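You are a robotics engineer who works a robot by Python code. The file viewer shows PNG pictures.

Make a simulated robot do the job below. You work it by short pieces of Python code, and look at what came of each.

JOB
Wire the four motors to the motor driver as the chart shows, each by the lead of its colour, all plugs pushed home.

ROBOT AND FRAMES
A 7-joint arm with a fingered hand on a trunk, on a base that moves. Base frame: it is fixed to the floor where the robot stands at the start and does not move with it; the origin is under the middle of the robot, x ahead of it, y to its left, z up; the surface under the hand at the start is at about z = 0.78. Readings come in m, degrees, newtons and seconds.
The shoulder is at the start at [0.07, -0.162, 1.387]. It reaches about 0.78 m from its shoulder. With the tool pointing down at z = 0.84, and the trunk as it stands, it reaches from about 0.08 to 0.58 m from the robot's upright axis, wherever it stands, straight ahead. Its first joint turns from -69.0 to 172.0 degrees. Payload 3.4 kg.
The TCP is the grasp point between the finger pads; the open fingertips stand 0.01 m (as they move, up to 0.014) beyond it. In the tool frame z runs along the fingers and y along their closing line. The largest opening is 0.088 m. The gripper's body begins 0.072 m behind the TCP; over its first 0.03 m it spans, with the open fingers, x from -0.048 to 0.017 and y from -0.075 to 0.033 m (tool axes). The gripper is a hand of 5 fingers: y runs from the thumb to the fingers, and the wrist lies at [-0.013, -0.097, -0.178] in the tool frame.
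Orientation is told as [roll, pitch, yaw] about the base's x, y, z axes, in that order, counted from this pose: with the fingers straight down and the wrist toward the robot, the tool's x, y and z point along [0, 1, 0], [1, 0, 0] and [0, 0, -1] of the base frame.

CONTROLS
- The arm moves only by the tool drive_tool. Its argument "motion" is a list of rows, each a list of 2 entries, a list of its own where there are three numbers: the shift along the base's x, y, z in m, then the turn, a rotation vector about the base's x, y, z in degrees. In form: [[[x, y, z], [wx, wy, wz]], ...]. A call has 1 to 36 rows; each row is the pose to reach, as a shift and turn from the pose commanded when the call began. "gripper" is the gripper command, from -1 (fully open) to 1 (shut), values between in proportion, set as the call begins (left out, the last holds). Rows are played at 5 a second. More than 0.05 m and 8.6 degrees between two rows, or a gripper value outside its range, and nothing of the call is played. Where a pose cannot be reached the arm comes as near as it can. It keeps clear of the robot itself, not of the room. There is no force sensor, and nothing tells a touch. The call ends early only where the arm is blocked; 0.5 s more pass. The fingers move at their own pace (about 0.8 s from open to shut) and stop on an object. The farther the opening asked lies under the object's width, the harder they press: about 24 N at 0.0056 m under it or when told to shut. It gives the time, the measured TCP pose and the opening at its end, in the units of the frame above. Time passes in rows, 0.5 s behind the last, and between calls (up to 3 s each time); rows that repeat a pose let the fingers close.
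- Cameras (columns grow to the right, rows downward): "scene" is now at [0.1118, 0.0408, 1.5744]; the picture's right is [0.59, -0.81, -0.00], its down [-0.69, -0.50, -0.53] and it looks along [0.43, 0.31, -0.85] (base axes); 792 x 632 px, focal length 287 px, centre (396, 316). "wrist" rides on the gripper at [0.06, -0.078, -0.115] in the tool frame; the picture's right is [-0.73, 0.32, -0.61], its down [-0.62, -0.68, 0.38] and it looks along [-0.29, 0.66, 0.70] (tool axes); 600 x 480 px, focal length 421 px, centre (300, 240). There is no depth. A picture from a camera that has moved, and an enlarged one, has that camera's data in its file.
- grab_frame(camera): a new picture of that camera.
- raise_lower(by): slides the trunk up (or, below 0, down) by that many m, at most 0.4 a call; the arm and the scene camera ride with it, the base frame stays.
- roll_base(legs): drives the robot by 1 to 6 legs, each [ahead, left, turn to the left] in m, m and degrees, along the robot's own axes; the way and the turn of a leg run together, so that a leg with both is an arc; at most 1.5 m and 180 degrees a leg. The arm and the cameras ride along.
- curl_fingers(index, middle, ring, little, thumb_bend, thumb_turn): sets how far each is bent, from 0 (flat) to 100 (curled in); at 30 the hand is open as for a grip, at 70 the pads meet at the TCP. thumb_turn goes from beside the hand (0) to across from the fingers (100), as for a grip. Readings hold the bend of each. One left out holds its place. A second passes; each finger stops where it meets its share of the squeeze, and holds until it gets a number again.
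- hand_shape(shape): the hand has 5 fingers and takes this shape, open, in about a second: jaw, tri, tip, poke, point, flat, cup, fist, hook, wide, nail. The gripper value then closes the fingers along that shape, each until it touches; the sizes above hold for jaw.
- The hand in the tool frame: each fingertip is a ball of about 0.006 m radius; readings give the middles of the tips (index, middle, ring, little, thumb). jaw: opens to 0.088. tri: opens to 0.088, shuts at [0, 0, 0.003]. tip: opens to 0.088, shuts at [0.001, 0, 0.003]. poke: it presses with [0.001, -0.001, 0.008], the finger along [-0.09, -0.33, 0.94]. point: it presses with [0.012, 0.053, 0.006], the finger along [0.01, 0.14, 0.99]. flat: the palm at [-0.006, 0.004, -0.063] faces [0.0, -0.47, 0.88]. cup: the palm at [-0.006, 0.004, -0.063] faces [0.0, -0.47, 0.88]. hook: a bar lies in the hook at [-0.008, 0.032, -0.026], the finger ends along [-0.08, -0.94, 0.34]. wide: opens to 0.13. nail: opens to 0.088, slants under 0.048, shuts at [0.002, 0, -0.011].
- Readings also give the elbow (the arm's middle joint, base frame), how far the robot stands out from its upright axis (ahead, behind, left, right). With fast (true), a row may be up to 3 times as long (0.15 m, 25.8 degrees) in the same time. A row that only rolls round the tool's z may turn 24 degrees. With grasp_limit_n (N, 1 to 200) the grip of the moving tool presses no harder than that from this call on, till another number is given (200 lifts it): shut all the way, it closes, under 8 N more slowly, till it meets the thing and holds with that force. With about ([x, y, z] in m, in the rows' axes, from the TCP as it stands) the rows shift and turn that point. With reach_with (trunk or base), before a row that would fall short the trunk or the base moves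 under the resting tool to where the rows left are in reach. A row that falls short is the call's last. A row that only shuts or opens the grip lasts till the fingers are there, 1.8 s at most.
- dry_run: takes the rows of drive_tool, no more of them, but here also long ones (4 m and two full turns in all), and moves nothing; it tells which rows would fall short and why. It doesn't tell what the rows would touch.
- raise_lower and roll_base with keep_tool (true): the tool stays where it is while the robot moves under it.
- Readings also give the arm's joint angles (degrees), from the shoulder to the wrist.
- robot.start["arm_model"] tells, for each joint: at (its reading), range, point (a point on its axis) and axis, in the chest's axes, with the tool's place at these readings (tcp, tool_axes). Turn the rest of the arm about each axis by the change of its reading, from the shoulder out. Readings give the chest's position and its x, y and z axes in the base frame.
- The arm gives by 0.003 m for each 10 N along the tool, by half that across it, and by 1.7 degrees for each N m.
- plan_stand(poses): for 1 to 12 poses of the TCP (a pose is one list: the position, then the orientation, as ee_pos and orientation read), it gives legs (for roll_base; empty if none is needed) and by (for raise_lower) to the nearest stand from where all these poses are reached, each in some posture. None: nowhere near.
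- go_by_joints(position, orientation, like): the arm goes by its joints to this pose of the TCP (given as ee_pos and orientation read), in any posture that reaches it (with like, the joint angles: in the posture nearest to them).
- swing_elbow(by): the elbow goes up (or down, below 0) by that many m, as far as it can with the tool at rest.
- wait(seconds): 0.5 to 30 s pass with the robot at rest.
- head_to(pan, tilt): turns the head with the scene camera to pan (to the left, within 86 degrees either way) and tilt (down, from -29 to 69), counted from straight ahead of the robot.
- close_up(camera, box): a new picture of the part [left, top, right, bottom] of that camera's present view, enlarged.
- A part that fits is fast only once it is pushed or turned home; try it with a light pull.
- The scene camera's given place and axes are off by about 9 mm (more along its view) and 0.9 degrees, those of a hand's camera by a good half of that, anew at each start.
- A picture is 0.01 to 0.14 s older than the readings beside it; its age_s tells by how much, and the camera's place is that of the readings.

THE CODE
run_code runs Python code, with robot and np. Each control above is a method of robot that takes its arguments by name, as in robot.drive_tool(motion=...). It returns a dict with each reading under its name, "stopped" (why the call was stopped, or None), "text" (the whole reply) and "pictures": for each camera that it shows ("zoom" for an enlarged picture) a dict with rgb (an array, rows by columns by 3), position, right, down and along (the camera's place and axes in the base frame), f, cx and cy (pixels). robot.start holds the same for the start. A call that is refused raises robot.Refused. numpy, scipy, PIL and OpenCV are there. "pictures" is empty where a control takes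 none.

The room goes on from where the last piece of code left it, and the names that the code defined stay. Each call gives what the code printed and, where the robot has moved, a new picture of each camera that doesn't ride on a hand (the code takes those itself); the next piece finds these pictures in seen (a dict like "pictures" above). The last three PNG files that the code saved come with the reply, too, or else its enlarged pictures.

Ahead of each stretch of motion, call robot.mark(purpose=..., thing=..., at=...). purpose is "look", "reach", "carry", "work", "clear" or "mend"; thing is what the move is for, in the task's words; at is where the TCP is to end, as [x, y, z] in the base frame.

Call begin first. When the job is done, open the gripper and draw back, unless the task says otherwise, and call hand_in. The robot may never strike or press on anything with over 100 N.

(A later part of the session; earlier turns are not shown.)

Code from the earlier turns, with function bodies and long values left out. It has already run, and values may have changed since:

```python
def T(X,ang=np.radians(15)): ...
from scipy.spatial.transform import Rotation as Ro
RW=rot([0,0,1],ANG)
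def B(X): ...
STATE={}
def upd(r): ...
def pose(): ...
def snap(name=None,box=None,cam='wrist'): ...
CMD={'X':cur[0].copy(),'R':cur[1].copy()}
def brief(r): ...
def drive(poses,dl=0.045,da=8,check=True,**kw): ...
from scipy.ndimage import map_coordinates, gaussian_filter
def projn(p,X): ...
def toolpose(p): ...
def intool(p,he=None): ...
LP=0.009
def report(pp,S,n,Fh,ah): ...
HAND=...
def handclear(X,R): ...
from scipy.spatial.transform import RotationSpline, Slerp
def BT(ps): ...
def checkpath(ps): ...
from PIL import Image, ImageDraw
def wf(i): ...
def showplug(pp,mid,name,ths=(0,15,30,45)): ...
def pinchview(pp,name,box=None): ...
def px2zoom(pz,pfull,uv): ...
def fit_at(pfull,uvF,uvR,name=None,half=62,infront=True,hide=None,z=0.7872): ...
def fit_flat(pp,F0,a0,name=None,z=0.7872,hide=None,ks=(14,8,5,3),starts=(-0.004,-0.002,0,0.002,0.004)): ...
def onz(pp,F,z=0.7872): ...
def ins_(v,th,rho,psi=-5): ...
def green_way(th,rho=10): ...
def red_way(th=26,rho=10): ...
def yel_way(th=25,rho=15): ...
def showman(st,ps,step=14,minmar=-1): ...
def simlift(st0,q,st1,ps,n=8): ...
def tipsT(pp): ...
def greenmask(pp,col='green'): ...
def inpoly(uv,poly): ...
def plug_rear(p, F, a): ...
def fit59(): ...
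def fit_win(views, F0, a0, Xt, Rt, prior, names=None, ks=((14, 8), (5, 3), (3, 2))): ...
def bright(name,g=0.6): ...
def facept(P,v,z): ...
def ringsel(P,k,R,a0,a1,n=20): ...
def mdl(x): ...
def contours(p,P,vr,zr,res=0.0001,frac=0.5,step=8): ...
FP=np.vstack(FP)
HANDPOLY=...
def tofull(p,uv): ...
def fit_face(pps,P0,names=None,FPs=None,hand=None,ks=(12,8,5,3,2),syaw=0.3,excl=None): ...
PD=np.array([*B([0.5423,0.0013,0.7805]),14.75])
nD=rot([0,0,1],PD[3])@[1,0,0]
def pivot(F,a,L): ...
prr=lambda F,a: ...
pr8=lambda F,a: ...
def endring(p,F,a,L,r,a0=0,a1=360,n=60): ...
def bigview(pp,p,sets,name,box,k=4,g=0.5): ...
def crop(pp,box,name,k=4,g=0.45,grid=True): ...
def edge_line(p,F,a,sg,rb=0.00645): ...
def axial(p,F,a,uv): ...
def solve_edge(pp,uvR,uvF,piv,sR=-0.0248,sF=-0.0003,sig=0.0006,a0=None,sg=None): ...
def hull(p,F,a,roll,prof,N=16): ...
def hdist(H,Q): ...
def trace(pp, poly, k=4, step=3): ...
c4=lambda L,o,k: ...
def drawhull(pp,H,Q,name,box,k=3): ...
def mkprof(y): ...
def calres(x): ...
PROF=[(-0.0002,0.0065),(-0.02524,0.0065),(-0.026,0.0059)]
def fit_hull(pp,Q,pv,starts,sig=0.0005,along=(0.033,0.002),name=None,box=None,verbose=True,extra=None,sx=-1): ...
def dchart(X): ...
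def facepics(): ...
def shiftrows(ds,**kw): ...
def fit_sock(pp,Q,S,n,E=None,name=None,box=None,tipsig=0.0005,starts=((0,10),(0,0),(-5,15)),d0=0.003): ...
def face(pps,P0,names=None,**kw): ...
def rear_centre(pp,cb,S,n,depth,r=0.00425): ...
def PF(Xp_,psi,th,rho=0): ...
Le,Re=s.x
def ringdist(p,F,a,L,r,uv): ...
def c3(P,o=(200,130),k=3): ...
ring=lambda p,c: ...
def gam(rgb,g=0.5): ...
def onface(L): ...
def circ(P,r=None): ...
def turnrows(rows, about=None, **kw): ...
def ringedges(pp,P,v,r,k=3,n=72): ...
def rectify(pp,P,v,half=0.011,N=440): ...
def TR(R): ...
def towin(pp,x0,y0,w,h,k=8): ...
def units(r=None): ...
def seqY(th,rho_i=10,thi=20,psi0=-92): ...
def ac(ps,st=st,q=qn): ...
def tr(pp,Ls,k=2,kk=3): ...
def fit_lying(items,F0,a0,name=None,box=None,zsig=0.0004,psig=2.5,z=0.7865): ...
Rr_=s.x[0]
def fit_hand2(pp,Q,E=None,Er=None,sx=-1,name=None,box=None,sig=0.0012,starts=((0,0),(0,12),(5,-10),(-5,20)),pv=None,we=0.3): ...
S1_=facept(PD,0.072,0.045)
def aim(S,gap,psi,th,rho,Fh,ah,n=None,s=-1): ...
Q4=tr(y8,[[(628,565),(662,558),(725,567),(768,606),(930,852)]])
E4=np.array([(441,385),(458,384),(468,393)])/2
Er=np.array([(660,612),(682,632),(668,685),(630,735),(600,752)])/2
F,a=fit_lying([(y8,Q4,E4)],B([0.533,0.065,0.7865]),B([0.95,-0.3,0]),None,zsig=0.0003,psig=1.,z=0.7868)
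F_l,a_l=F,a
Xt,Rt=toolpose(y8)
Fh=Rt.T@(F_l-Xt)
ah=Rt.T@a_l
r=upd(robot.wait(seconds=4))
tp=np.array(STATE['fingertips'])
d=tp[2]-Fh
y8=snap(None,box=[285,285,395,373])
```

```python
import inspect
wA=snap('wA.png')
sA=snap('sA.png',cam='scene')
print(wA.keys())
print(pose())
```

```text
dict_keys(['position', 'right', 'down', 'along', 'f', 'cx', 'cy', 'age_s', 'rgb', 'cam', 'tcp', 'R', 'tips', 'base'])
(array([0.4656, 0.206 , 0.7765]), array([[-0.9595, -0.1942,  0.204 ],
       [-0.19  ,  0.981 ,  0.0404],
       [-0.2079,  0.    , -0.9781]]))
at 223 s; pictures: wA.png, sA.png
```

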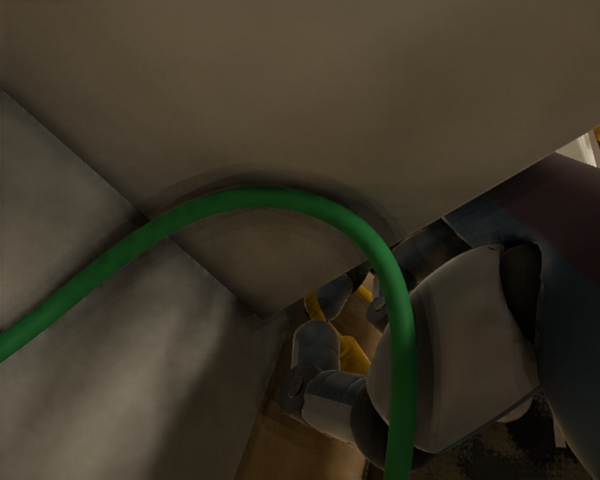

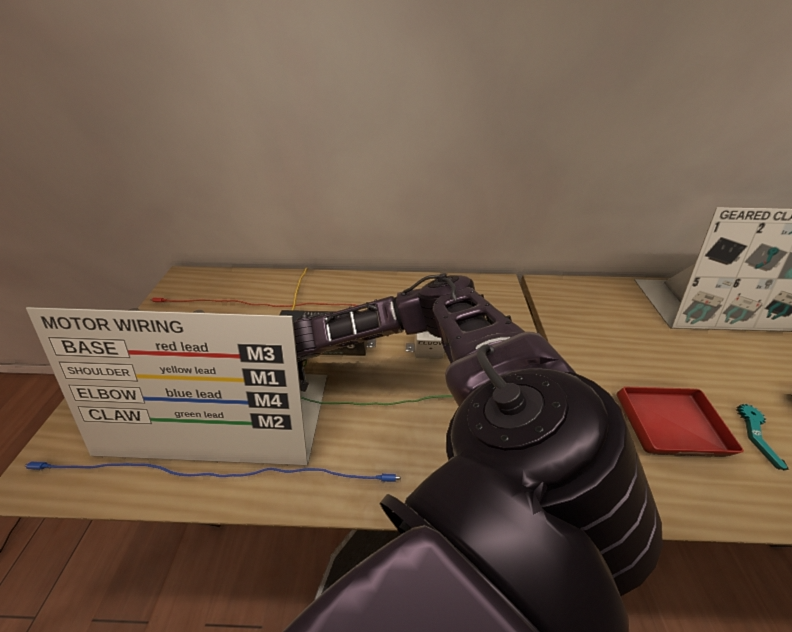

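```python
print(T(S1_), nD, T(nD), LP)
print(Fh,ah, CMD['X'], T(CMD['X']))
print(HAND)
print(STATE['text'])
im=gam(wA) if False else None
z=snap('z.png',box=[260,250,440,430])
```

```text
[0.5426 0.0733 0.8255] [0.967  0.2546 0.    ] [ 1.     -0.0044  0.    ] 0.009
[-0.0323 -0.0123 -0.0047] [-0.9644 -0.2095  0.1616] [0.4648 0.2061 0.7757] [0.5023 0.0787 0.7757]
{'cam': [(array([ 0.051 , -0.0926, -0.1251]), 0.003), (array([ 0.051 , -0.0753, -0.1085]), 0.003), (array([ 0.051 , -0.0857, -0.1323]), 0.003), (array([ 0.051 , -0.0683, -0.1157]), 0.003), (array([ 0.051 , -0.0787, -0.1395]), 0.003), (array([ 0.051 , -0.0614, -0.1229]), 0.003), (array([ 0.061 , -0.0926, -0.1251]), 0.003), (array([ 0.061 , -0.0753, -0.1085]), 0.003), (array([ 0.061 , -0.0857, -0.1323]), 0.003), (array([ 0.061 , -0.0683, -0.1157]), 0.003), (array([ 0.061 , -0.0787, -0.1395]), 0.003), (array([ 0.061 , -0.0614, -0.1229]), 0.003), (array([ 0.071 , -0.0926, -0.1251]), 0.003), (array([ 0.071 , -0.0753, -0.1085]), 0.003), (array([ 0.071 , -0.0857, -0.1323]), 0.003), (array([ 0.071 , -0.0683, -0.1157]), 0.003), (array([ 0.071 , -0.0787, -0.1395]), 0.003), (array([ 0.071 , -0.0614, -0.1229]), 0.003)], 'bar': [(array([ 0.0467, -0.0787, -0.1185]), 0.008), (array([ 0.031 , -0.0814, -0.1277]), 0.008)], 'little': [([-0.034, 0.011, -0.034], 0.0065), ([-0.037, 0.02, -0.05], 0.008), ([-0.033, -0.003, -0.043], 0.006), ([-0.024, 0.006, -0.029], 0.007)], 'palm': [([-0.035, 0.012, -0.07], 0.014), ([-0.033, -0.02, -0.09], 0.015), ([0.005, 0.025, -0.06], 0.012), ([-0.02, 0.028, -0.062], 0.012), ([0.002, -0.035, -0.06], 0.018), ([-0.013, -0.055, -0.12], 0.04), ([-0.013, -0.075, -0.15], 0.042)], 'fing': [([0.004, 0.034, -0.028], 0.008), ([0.001, -0.036, -0.02], 0.009), ([0.003, 0.02, -0.018], 0.008)]}
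time_s: 222.9
ee_pos: [0.4656, 0.206, 0.7765]
orientation: [-12.0, 0.0, 101.2]
gripper_width: 0.0
shape: fingers
bend: [76.0, 98.0, 95.0, 100.0, 50.0, 100.0]
fingertips: [[0.003, 0.0022, -0.0098], [-0.0064, -0.0032, -0.0463], [-0.0201, -0.007, -0.0463], [-0.03, -0.0069, -0.0564], [0.0013, -0.0111, -0.012]]
joint angles: [48.4, 45.1, -77.6, 92.2, 34.2, -41.4, 22.4]
elbow: [0.5319, -0.1306, 1.0423]
trunk travel left (down, up): [-0.68, 0.26]
robot x, y, heading: [0.0981, -0.2015, 64.7]
stands out: [0.565, 0.261, 0.261, 0.433]
chest position: [0.1001, -0.2045, 1.1938]
chest axes: [[0.4259, 0.9048, -0.0006], [-0.9048, 0.4259, 0.0017], [0.0018, -0.0002, 1.0]]
head pan, tilt: [-48.0, 50.1]
at 223 s; pictures: z.png
```

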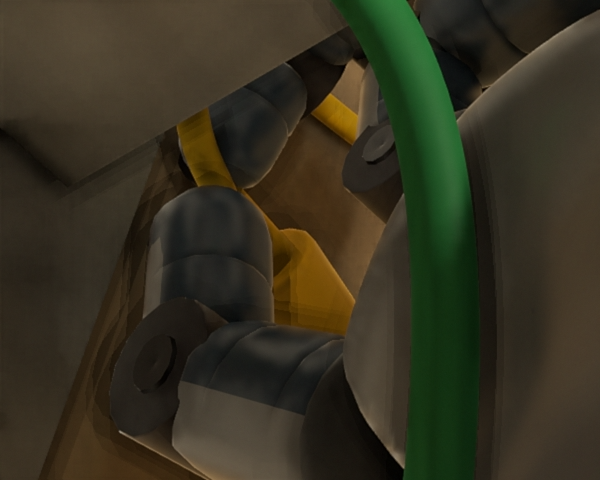

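```python
for psi in (4,8,12):
  for th in (8,12,16):
    for rho in (0,8,14):
        X,R=aim(S1_,0.005,psi,th,rho,Fh,ah)
        Xt_,Rt_=T(X),RW.T@R
        aw=Rt_@ah
        print(psi,th,rho,Xt_.round(4),'plug yaw %.1f pitch %.1f'%(np.degrees(np.arctan2(aw[1],aw[0])),np.degrees(np.arcsin(aw[2]))),handclear(Xt_,Rt_))
print(handclear(T(CMD['X']),RW.T@CMD['R']))
```

```text
4 8 0 [0.4966 0.0847 0.8166] plug yaw -8.1 pitch -1.5 {'cam': 29, 'bar': 55, 'little': 14, 'palm': 20, 'fing': 25}
4 8 8 [0.4966 0.0858 0.8186] plug yaw -7.8 pitch -3.1 {'cam': 34, 'bar': 60, 'little': 13, 'palm': 23, 'fing': 25}
4 8 14 [0.4965 0.0864 0.8203] plug yaw -7.4 pitch -4.3 {'cam': 39, 'bar': 64, 'little': 13, 'palm': 23, 'fing': 25}
4 12 0 [0.4974 0.0847 0.8138] plug yaw -8.1 pitch 2.4 {'cam': 25, 'bar': 52, 'little': 16, 'palm': 16, 'fing': 24}
4 12 8 [0.4973 0.0862 0.8159] plug yaw -8.3 pitch 0.7 {'cam': 30, 'bar': 57, 'little': 15, 'palm': 19, 'fing': 23}
4 12 14 [0.4972 0.0871 0.8176] plug yaw -8.3 pitch -0.5 {'cam': 35, 'bar': 61, 'little': 15, 'palm': 20, 'fing': 23}
4 16 0 [0.4983 0.0848 0.8111] plug yaw -8.2 pitch 6.3 {'cam': 22, 'bar': 49, 'little': 18, 'palm': 13, 'fing': 23}
4 16 8 [0.4981 0.0867 0.8132] plug yaw -8.9 pitch 4.6 {'cam': 27, 'bar': 54, 'little': 17, 'palm': 16, 'fing': 22}
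4 16 14 [0.4981 0.0879 0.8149] plug yaw -9.3 pitch 3.2 {'cam': 32, 'bar': 58, 'little': 17, 'palm': 18, 'fing': 22}
8 8 0 [0.4959 0.0818 0.8166] plug yaw -4.1 pitch -1.5 {'cam': 34, 'bar': 60, 'little': 15, 'palm': 23, 'fing': 24}
8 8 8 [0.4958 0.0829 0.8186] plug yaw -3.8 pitch -3.1 {'cam': 41, 'bar': 66, 'little': 15, 'palm': 22, 'fing': 24}
8 8 14 [0.4957 0.0835 0.8203] plug yaw -3.4 pitch -4.3 {'cam': 48, 'bar': 71, 'little': 14, 'palm': 20, 'fing': 24}
8 12 0 [0.4967 0.0819 0.8138] plug yaw -4.1 pitch 2.4 {'cam': 30, 'bar': 57, 'little': 17, 'palm': 19, 'fing': 23}
8 12 8 [0.4965 0.0834 0.8159] plug yaw -4.3 pitch 0.7 {'cam': 37, 'bar': 62, 'little': 17, 'palm': 19, 'fing': 24}
8 12 14 [0.4963 0.0843 0.8176] plug yaw -4.3 pitch -0.5 {'cam': 44, 'bar': 67, 'little': 16, 'palm': 16, 'fing': 23}
8 16 0 [0.4976 0.082  0.8111] plug yaw -4.2 pitch 6.3 {'cam': 27, 'bar': 54, 'little': 19, 'palm': 16, 'fing': 23}
8 16 8 [0.4973 0.0839 0.8132] plug yaw -4.9 pitch 4.6 {'cam': 34, 'bar': 60, 'little': 19, 'palm': 16, 'fing': 23}
8 16 14 [0.4971 0.0851 0.8149] plug yaw -5.3 pitch 3.2 {'cam': 41, 'bar': 64, 'little': 18, 'palm': 14, 'fing': 23}
12 8 0 [0.4955 0.0789 0.8166] plug yaw -0.1 pitch -1.5 {'cam': 39, 'bar': 65, 'little': 17, 'palm': 21, 'fing': 21}
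12 8 8 [0.4952 0.0799 0.8186] plug yaw 0.2 pitch -3.1 {'cam': 49, 'bar': 72, 'little': 16, 'palm': 18, 'fing': 21}
12 8 14 [0.4951 0.0806 0.8203] plug yaw 0.6 pitch -4.3 {'cam': 55, 'bar': 79, 'little': 15, 'palm': 17, 'fing': 20}
12 12 0 [0.4962 0.079  0.8138] plug yaw -0.1 pitch 2.4 {'cam': 36, 'bar': 62, 'little': 19, 'palm': 18, 'fing': 20}
12 12 8 [0.4959 0.0805 0.8159] plug yaw -0.3 pitch 0.7 {'cam': 45, 'bar': 69, 'little': 18, 'palm': 15, 'fing': 20}
12 12 14 [0.4957 0.0814 0.8176] plug yaw -0.3 pitch -0.5 {'cam': 52, 'bar': 75, 'little': 17, 'palm': 13, 'fing': 20}
12 16 0 [0.4971 0.0792 0.8111] plug yaw -0.2 pitch 6.3 {'cam': 33, 'bar': 60, 'little': 21, 'palm': 15, 'fing': 19}
12 16 8 [0.4967 0.081  0.8132] plug yaw -0.9 pitch 4.6 {'cam': 43, 'bar': 66, 'little': 20, 'palm': 12, 'fing': 19}
12 16 14 [0.4964 0.0822 0.8149] plug yaw -1.3 pitch 3.2 {'cam': 49, 'bar': 72, 'little': 19, 'palm': 10, 'fing': 19}
{'cam': 34, 'bar': 53, 'little': 8, 'palm': 8, 'fing': 5}
at 223 s; pictures: none, as the robot has not moved
```

```python
Xg,Rg=aim(S1_,0.006,12,10,6,Fh,ah)
print(T(Xg))
X0,R0=CMD['X'].copy(),CMD['R'].copy()
sl=Slerp([0,1],Ro.from_matrix([R0,Rg]))
ps=[]
for s_,sz,su in [(0.1,0.15,0.35),(0.3,0.35,0.65),(0.55,0.57,0.85),(0.8,0.79,1),(1,1,1)]:
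    d=T(Xg-X0); ps.append((X0+B([d[0]*su,d[1]*s_,d[2]*sz]),sl(s_).as_matrix()))
checkpath(ps)
robot.mark(purpose='carry',thing='yellow lead plug to driver socket M1',at=[float(v) for v in Xg])
r=drive(ps,dl=0.049,da=8.5)
wB=snap('wB.png'); zB=snap('zB.png',box=[260,250,440,430])
print(r['fingertips'])
```

```text
[0.4946 0.0799 0.8167]
5 rows; end q [ 57.  52. -86.  95.  60. -26.  -4.] margin 41 armclear 0.019 err 0.0000 {'cam': 32, 'bar': 56, 'little': 11, 'palm': 11, 'fing': 11}
t 224.4 stopped None tcp(T) [0.4952 0.0801 0.816 ] ori [-9.7, -6.2, 117.1] w 0.0 q [56.9, 51.6, -85.2, 94.6, 59.2, -27.0, -3.3]
   elbow(T) [ 0.501  -0.2808  1.0799] base [0.0981, -0.2015, 64.7] chest z 1.1938 bend [76.0, 98.0, 95.0, 100.0, 50.0, 100.0]
[[0.004, 0.0025, -0.0102], [-0.0075, -0.0018, -0.0469], [-0.0201, -0.007, -0.0463], [-0.03, -0.0069, -0.0564], [0.0013, -0.0111, -0.012]]
at 225 s; pictures: scene, wB.png, zB.png
```

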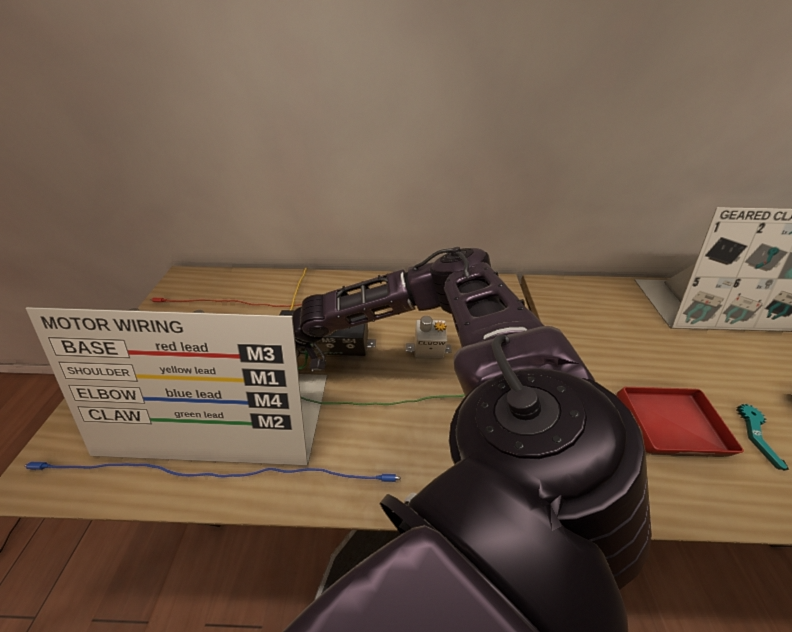

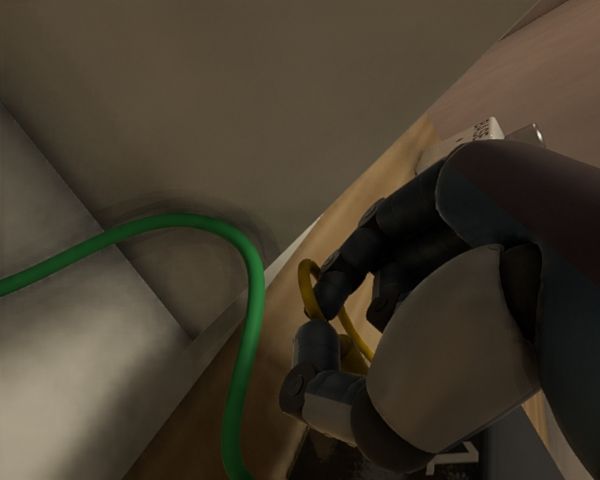

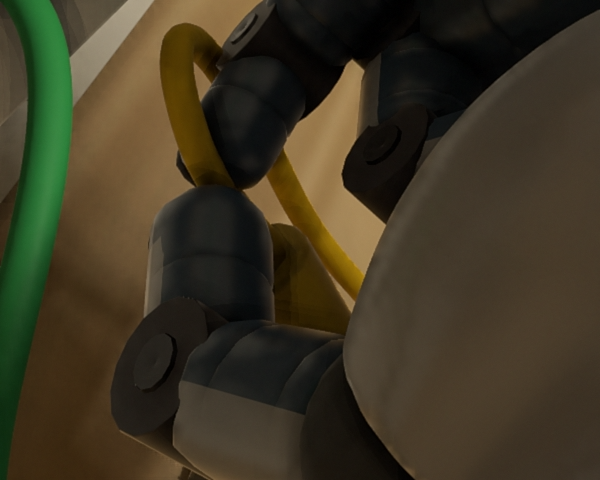

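```python
zC=snap(None,box=[260,300,440,480])
p=intool(zC)
im=Image.fromarray(zC['rgb']); im=im.resize((im.width*2,im.height*2),Image.LANCZOS).point(lambda v:min(255,int(255*(v/255)**0.55)))
im.save('zC.png')
drawhull(zC,hull(p,Fh,ah,0,PROF,N=48),np.zeros((1,2)),'zCh.png',[0,0,zC['rgb'].shape[1],zC['rgb'].shape[0]],k=2)
sC=snap('sC.png',cam='scene',box=[270,290,390,410])
```

```text
at 225 s; pictures: zC.png, zCh.png, sC.png
```

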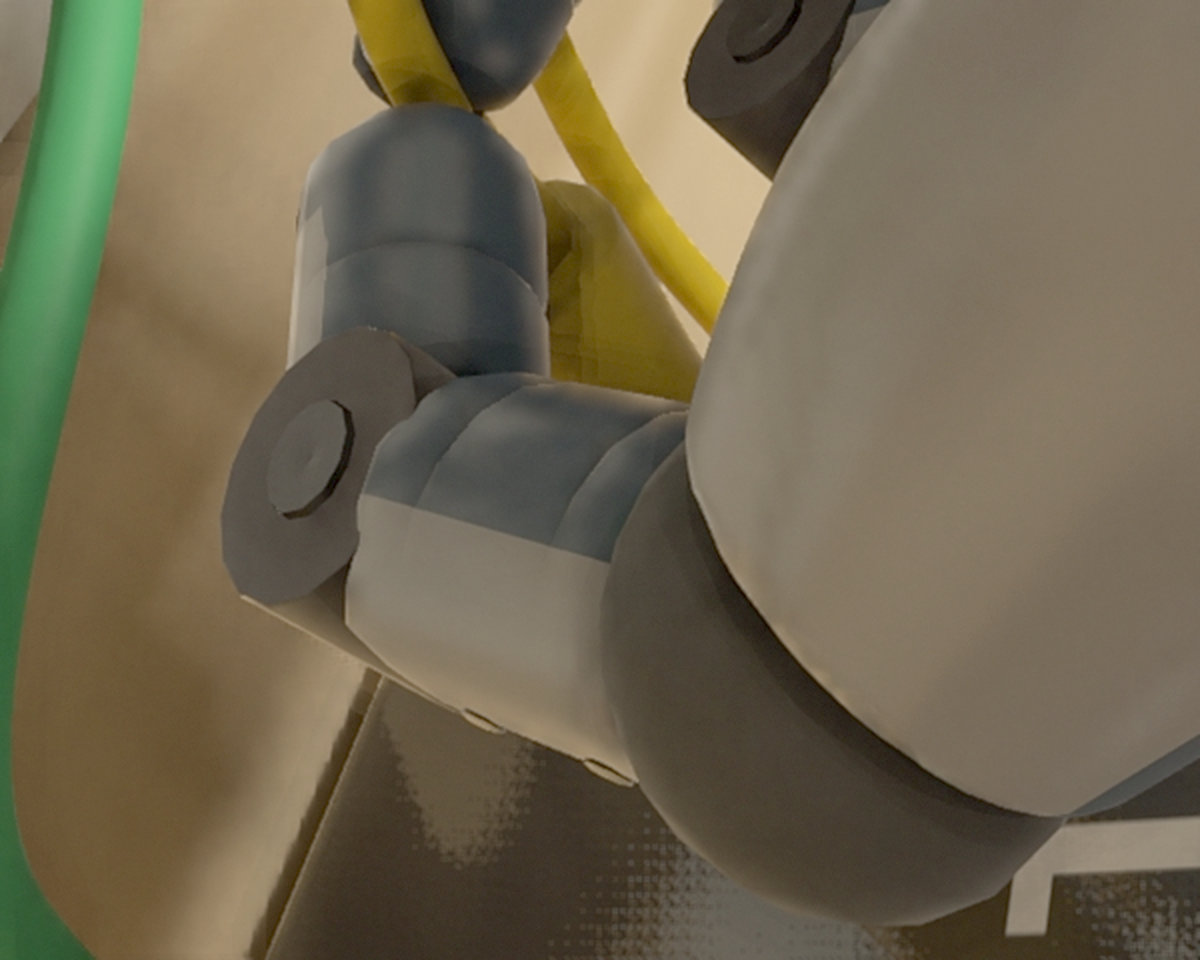

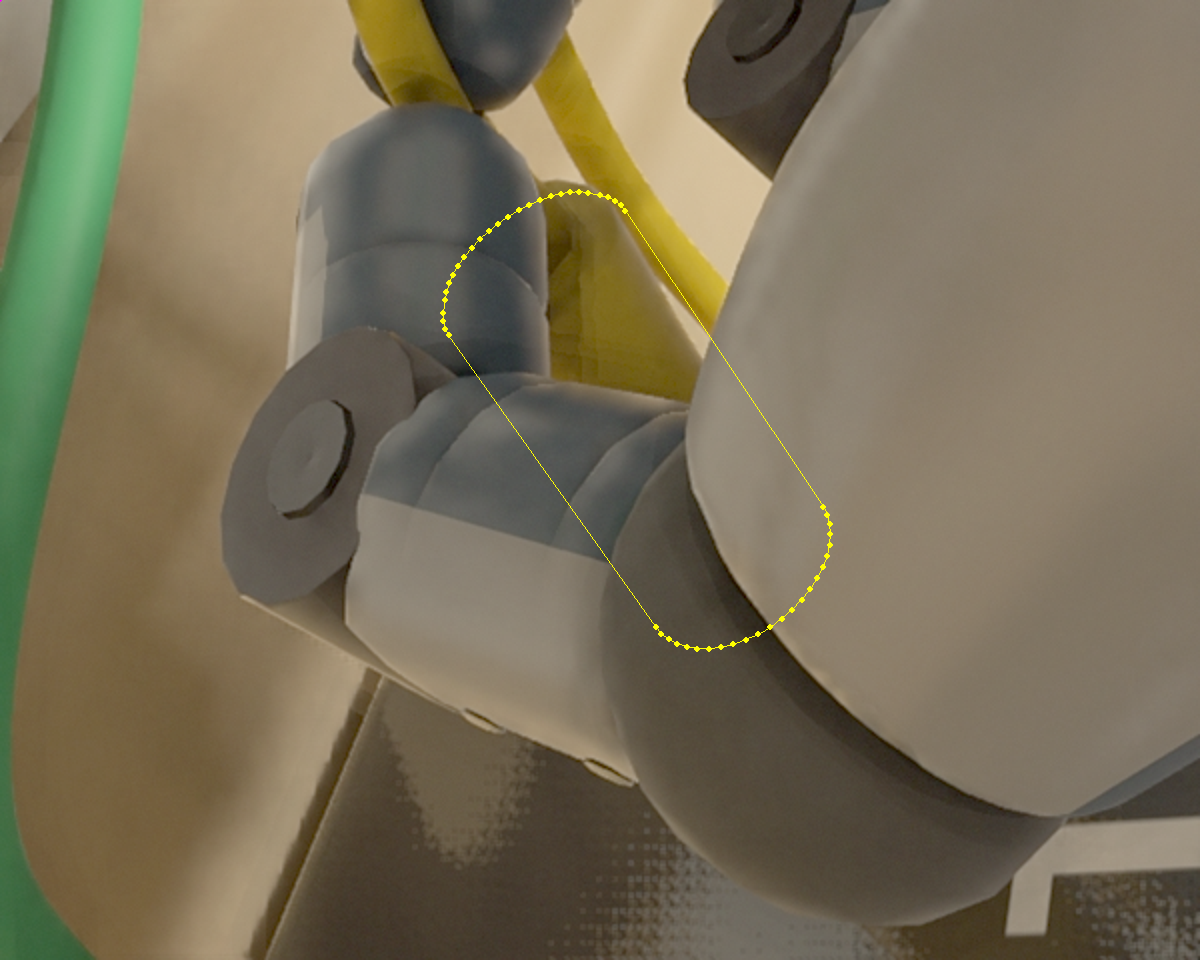

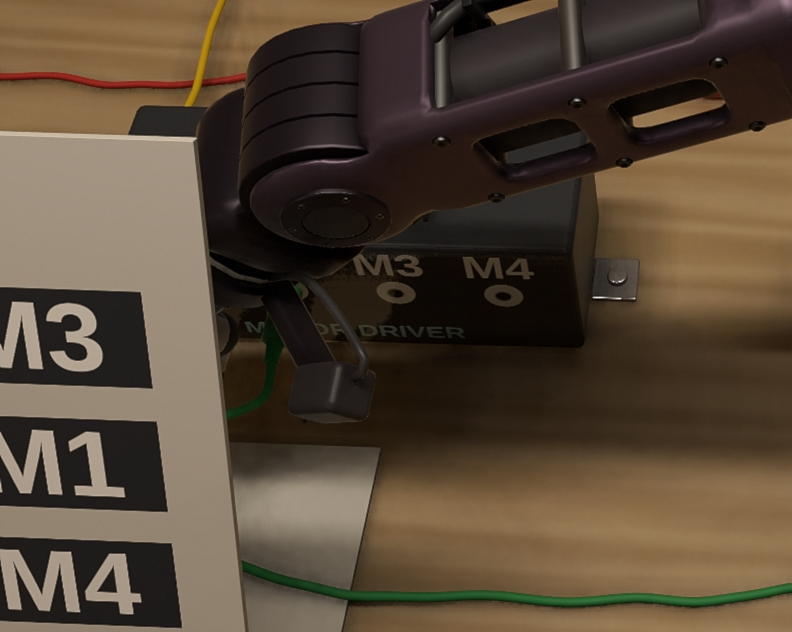

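```python
print(PROF, Le,Re,Rr_)
zD=snap(None,box=[300,305,400,385])
im=gam(zD['rgb'],0.5).resize((1200,960),Image.LANCZOS); im.save('zD.png')
zE=snap(None,box=[270,245,370,325])
im=gam(zE['rgb'],0.5).resize((1200,960),Image.LANCZOS); im.save('zE.png')
```

```text
[(-0.0002, 0.0065), (-0.02524, 0.0065), (-0.026, 0.0059)] 0.0365460979756277 0.0026534215122895758 0.003613269374990963
at 225 s; pictures: zD.png, zE.png
```

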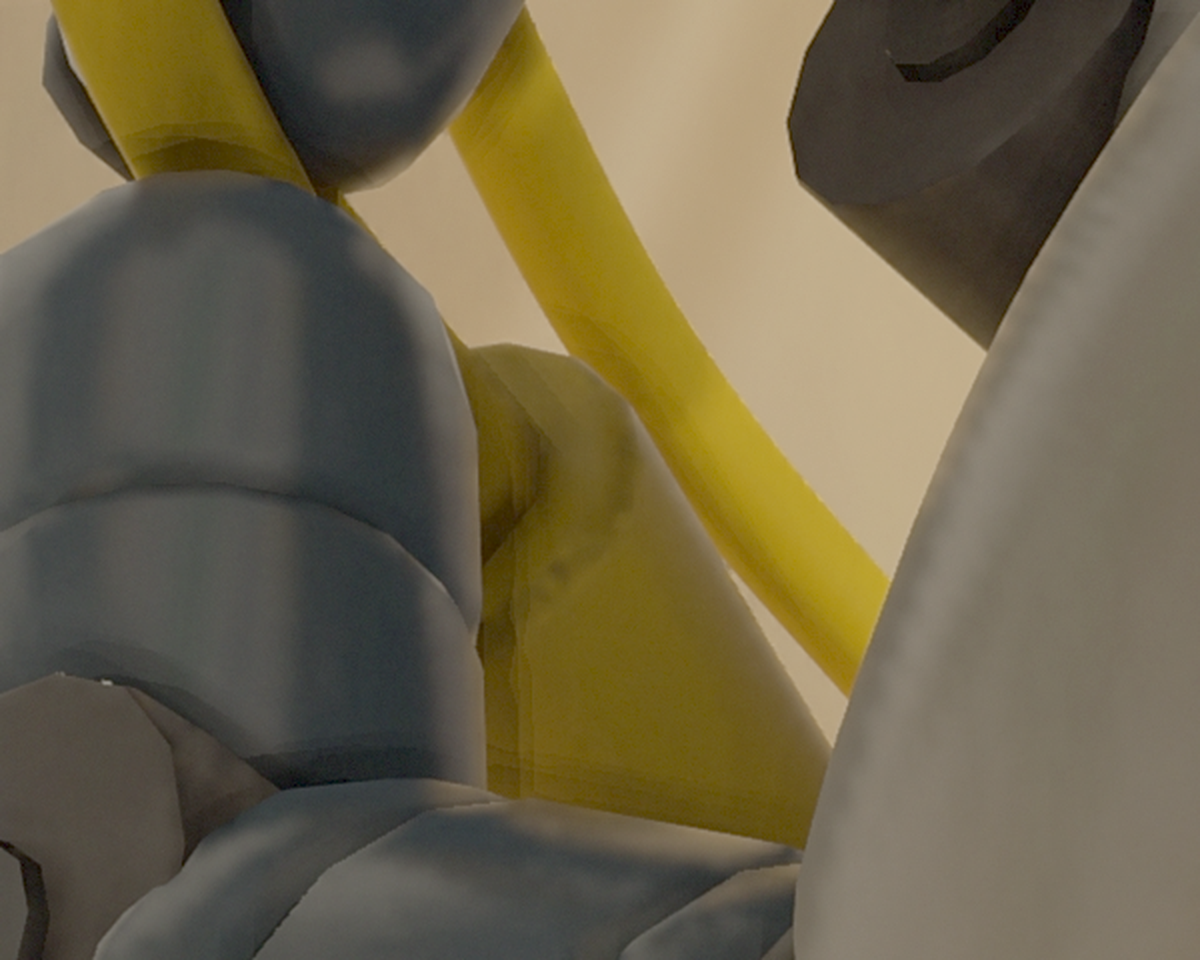

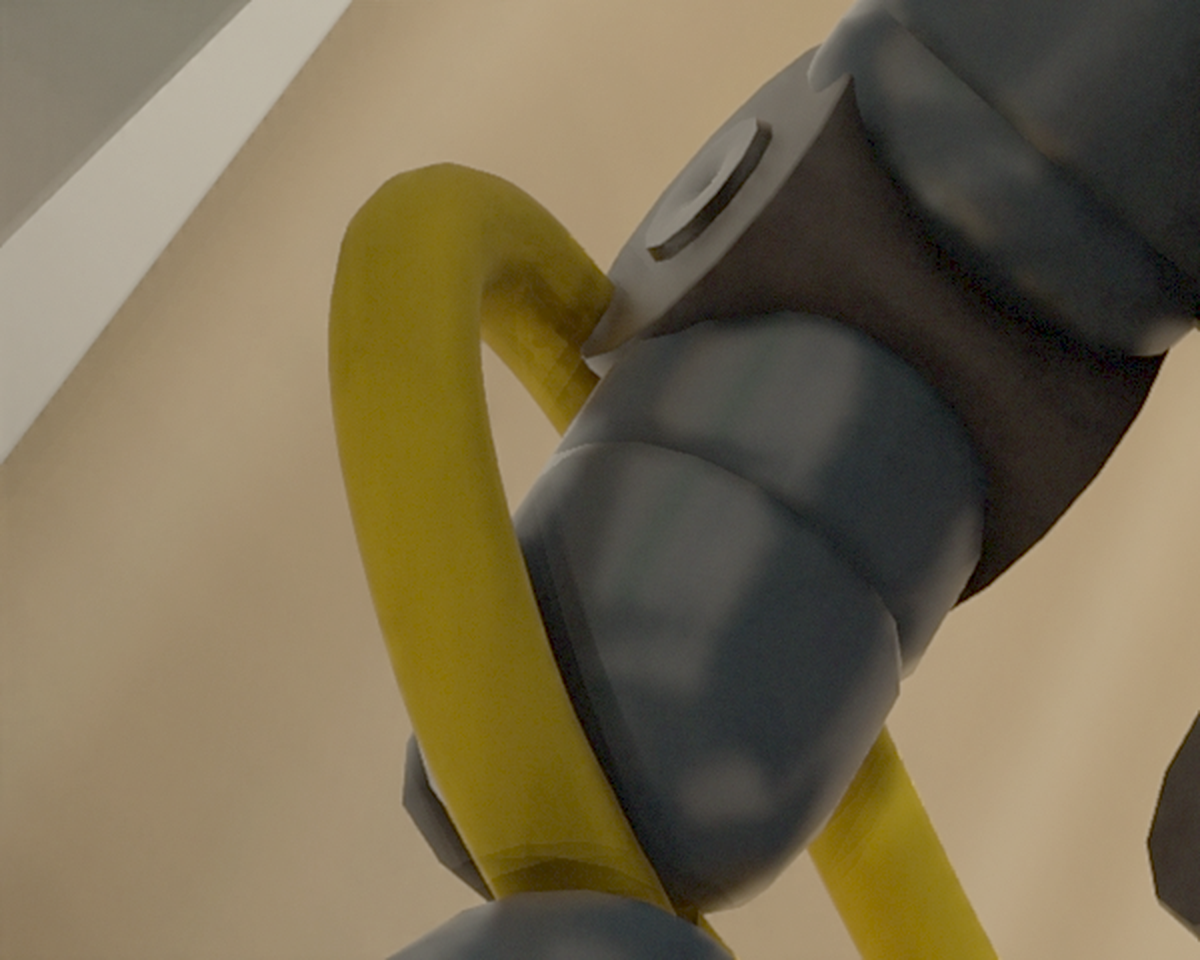

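```python
Q=tr(zD,[[(482,347),(510,344),(568,356)],[(575,359),(600,376),(630,403)],[(645,425),(720,555)],[(735,582),(826,742)]])
Er=np.array([(545,445),(540,480),(525,515),(500,545),(485,562)])/2
p=intool(zD)
pv0=0.5*(zD['tips'][0]+zD['tips'][4]); print('pv',pv0,'old axis off',(Fh+ah*((pv0-Fh)@ah)-pv0)*1000,(Fh-pv0)@ah)
for er in (None,Er):
    def extra(F,a): return np.r_[ringdist(p,F,a,0.026,Rr_,er)*0.2 if er is not None else []]
    F,a=fit_hull(zD,Q,Fh-0.0365*ah,((-12,9),(-5,9),(-12,20),(-20,0)),sig=0.0006,extra=extra,along=(0.0365,0.001))
    report(zD,S1_,nD,F,a)
drawhull(zD,hull(p,F,a,0,PROF,N=48),np.vstack([Q,projn(p,endring(p,F,a,Le,Re)[0]),projn(p,endring(p,F,a,0.026,Rr_)[0])]),'fD.png',[0,0,600,480],k=2)
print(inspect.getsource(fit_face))
```

```text
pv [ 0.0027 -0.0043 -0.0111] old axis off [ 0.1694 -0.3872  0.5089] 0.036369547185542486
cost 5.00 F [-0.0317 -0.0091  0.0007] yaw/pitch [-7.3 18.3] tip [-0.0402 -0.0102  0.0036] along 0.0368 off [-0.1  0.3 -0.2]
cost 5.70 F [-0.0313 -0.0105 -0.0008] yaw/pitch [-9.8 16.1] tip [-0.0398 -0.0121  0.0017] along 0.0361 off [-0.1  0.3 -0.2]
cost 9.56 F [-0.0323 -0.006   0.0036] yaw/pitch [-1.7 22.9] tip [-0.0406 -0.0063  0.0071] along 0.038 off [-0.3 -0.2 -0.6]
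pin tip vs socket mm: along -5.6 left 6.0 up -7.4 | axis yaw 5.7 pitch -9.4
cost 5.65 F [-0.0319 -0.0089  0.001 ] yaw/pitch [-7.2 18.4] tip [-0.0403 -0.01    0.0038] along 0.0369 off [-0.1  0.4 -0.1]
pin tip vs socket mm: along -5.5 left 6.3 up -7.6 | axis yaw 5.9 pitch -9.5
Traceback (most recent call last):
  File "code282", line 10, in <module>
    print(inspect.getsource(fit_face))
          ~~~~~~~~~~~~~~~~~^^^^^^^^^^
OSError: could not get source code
at 225 s; pictures: fD.png
```

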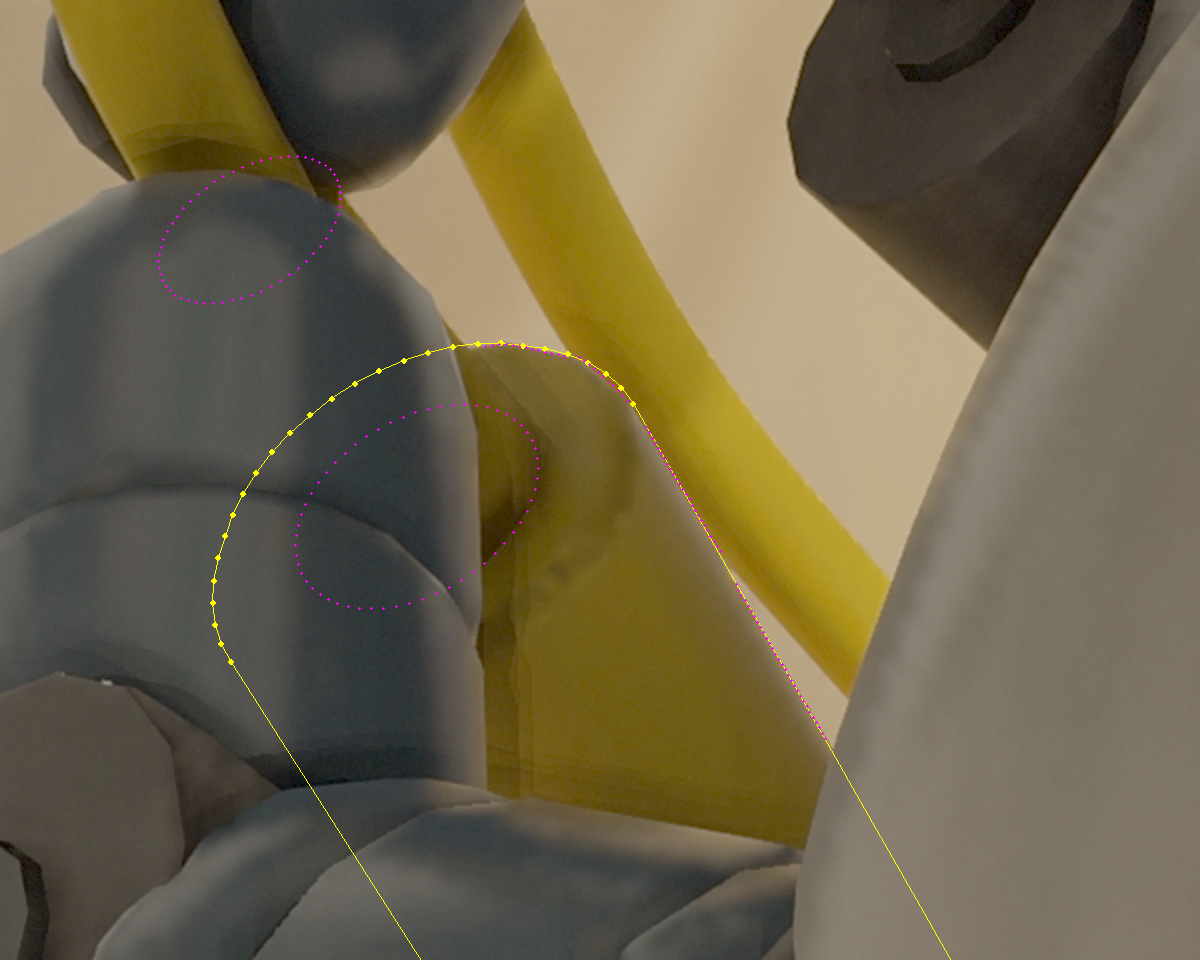

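```python
zs=[snap(None,box=[330,325,380,365]) for _ in range(6)]
A=np.mean([z_['rgb'].astype(float) for z_ in zs],0); print(A.shape, zs[0]['f'], np.abs(zs[0]['rgb'].astype(float)-zs[1]['rgb']).mean())
zF=zs[0]; p=intool(zF)
def enh(A,lo,hi,ch=None,s=1.0):
    G=gaussian_filter(A.mean(2) if ch is None else A[...,ch],s); return Image.fromarray(np.clip((G-lo)/(hi-lo)*255,0,255).astype(np.uint8)).convert('RGB')
Rg_=A[...,0]; print(np.percentile(Rg_[150:330,150:350],[5,50,95]))
im=enh(A,20,75,0).resize((1200,960),Image.BICUBIC); im.save('e1.png')
d=ImageDraw.Draw(im)
for (F_,yw,pt),col in zip([([-0.0317,-0.0091,0.0007],-7.3,18.3),([-0.0313,-0.0105,-0.0008],-9.8,16.1),([-0.0323,-0.006,0.0036],-1.7,22.9)],['red','lime','cyan']):
    a_=np.array([0,np.sin(np.radians(yw)),np.sin(np.radians(pt))]); a_[0]=-np.sqrt(1-a_@a_)
    for L_,r_ in ((0.026,0.0059),(0.02524,0.0065),(0.026,Rr_)):
        for u,v in projn(p,endring(p,np.array(F_),a_,L_,r_)[0])*2: d.ellipse([u-1.5,v-1.5,u+1.5,v+1.5],fill=col)
im.save('e2.png')
```

```text
(480, 600, 3) 5049.9 1.1599444444444444
[26.3333 43.6667 91.    ]
at 225 s; pictures: e1.png, e2.png
```

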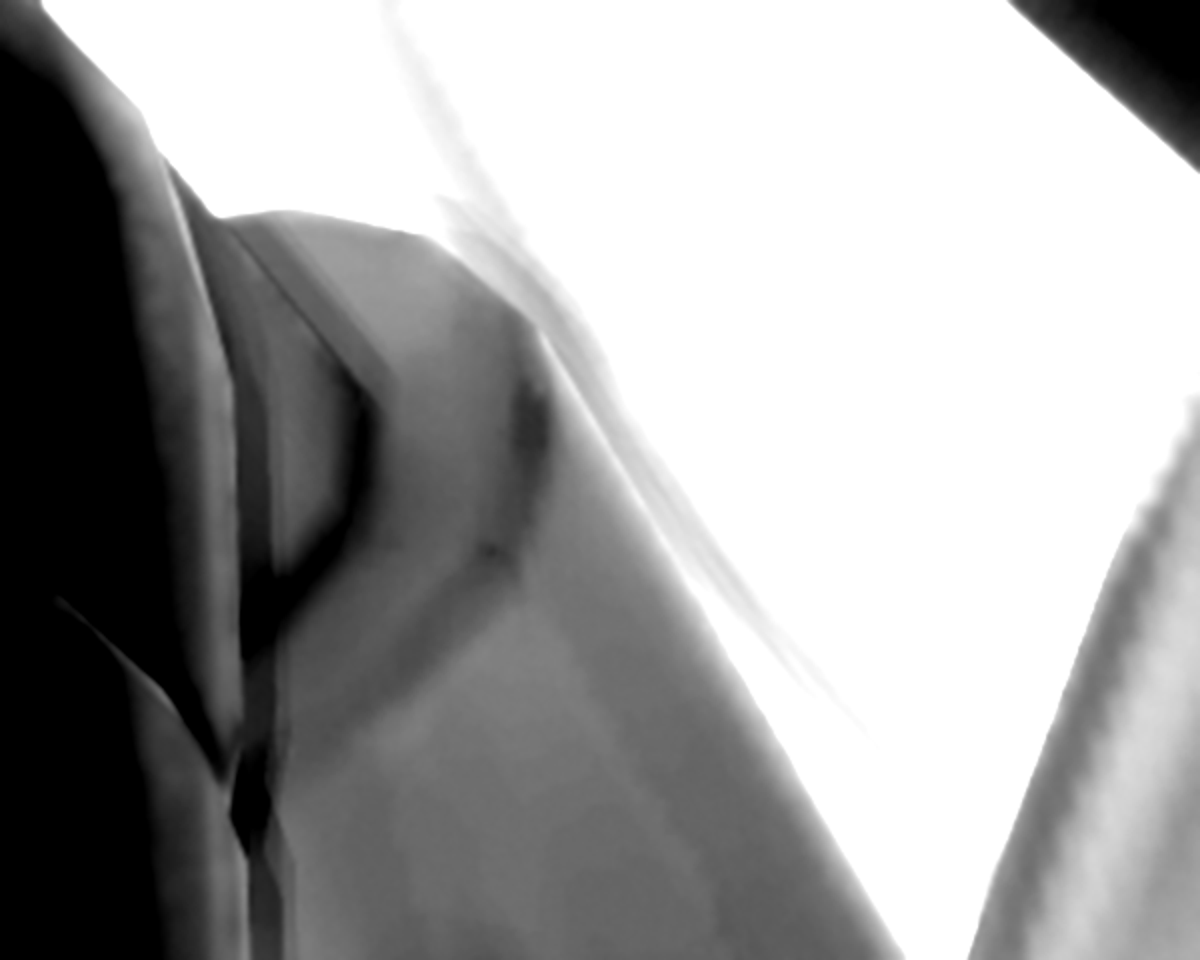

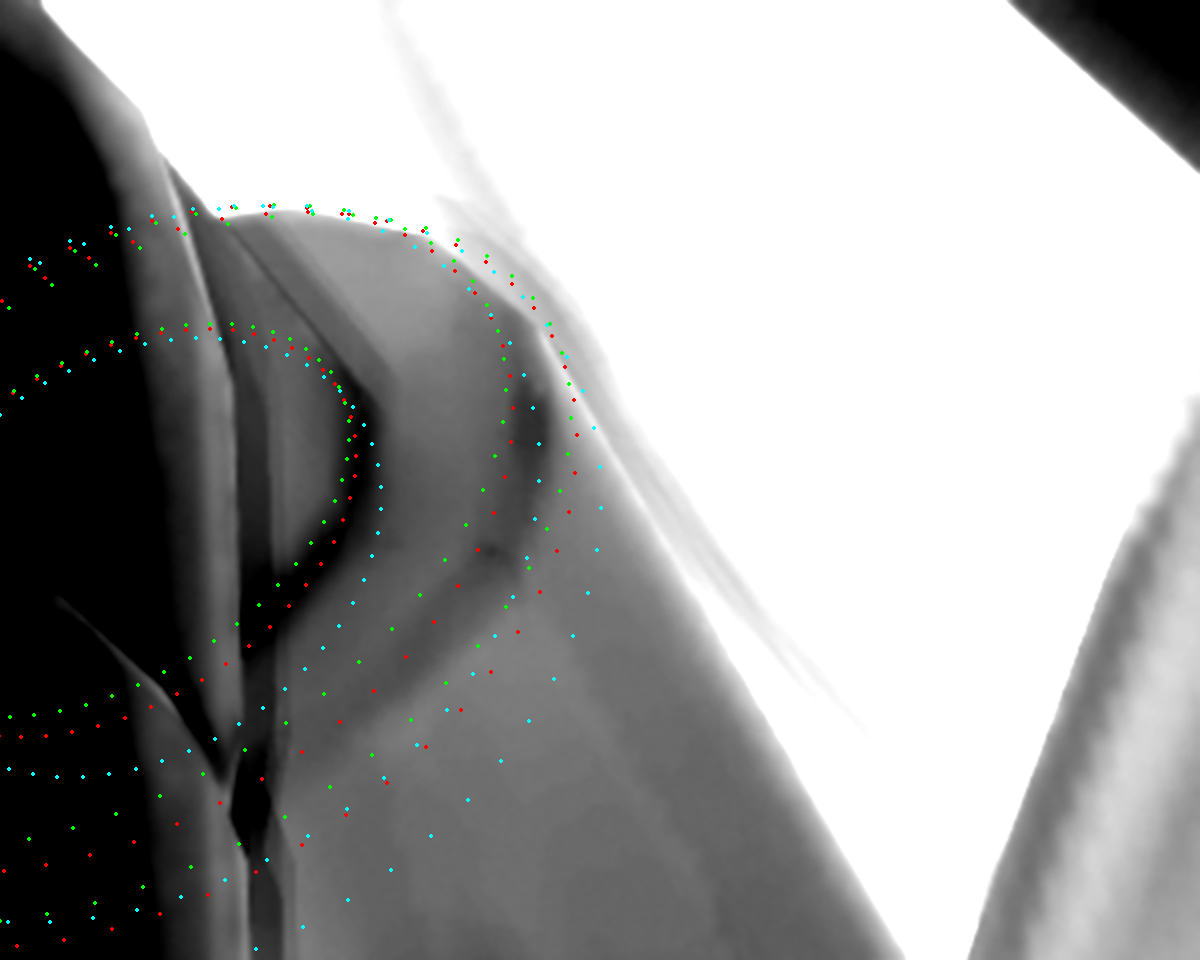

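```python
def mka(yw,pt,sx=-1):
    a_=np.array([0,np.sin(np.radians(yw)),np.sin(np.radians(pt))]); a_[0]=sx*np.sqrt(1-a_@a_); return a_
Fh=np.array([-0.0314,-0.0107,-0.001]); ah=mka(-10.2,15.8)
report(zD,S1_,nD,Fh,ah)
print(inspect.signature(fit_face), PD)
pics=[snap(None,box=[270,400,370,480]),snap(None,box=[400,400,500,480]),snap(None,box=[470,350,600,480])]
try:
    x=face(pics,PD,['f0.png','f1.png','f2.png'],hand=HANDPOLY); print(x, T(x[:3]), T(PD[:3]), T(facept(x,0.072,0.045)))
except Exception as e: print(e)
```

```text
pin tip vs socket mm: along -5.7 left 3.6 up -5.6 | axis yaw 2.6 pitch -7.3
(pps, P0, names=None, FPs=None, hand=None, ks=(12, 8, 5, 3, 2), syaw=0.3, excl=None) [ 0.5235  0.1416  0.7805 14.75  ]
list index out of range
at 225 s; pictures: 647_zoom.png, 648_zoom.png, 649_zoom.png
```

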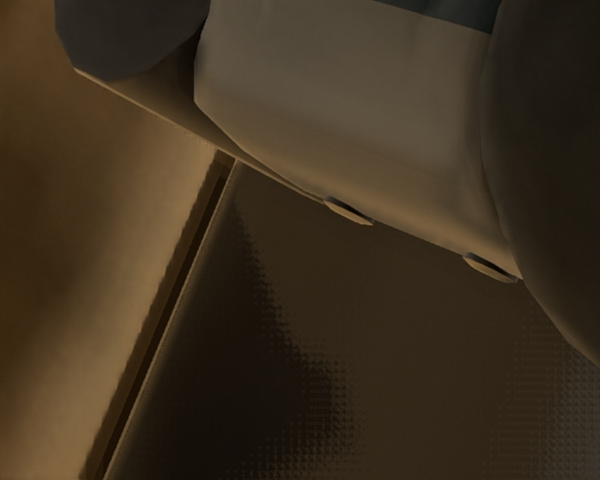

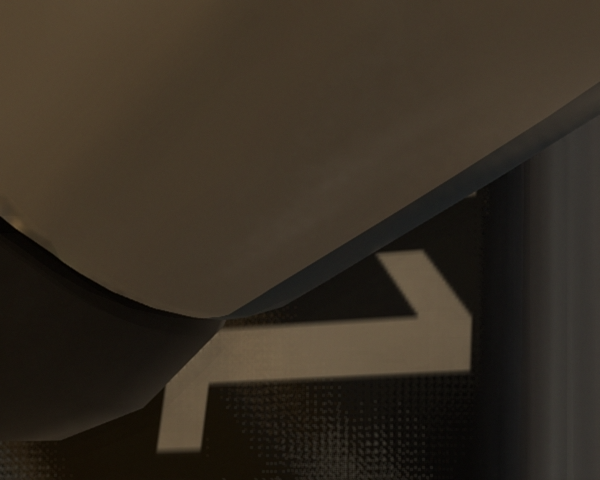

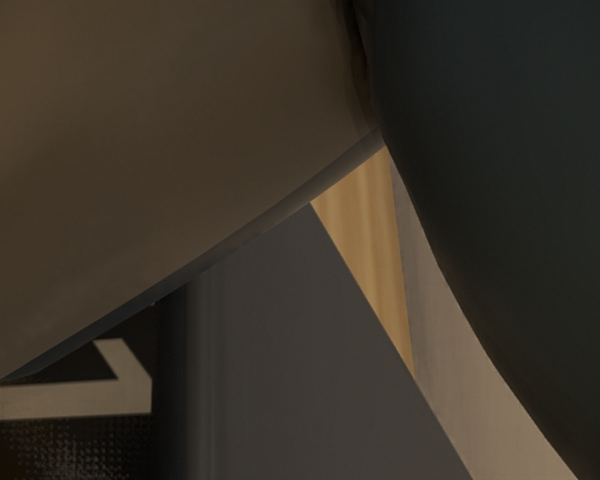

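```python
print(type(FP), FP.keys() if isinstance(FP,dict) else [np.shape(f_) for f_ in FP] if isinstance(FP,(list,tuple)) else FP.shape)
pts_=FP if not isinstance(FP,(list,tuple,dict)) else None
print(FP if isinstance(FP,dict) else (FP[:3] if pts_ is not None else [np.array(f_)[:2] for f_ in FP][:3]))
```

```text
<class 'numpy.ndarray'> (582, 4)
[[ 0.0362  0.0163 -0.9822  0.1877]
 [ 0.0354  0.0164 -1.     -0.0013]
 [ 0.0346  0.0163 -0.9441 -0.3295]]
at 225 s; pictures: none, as the robot has not moved
```

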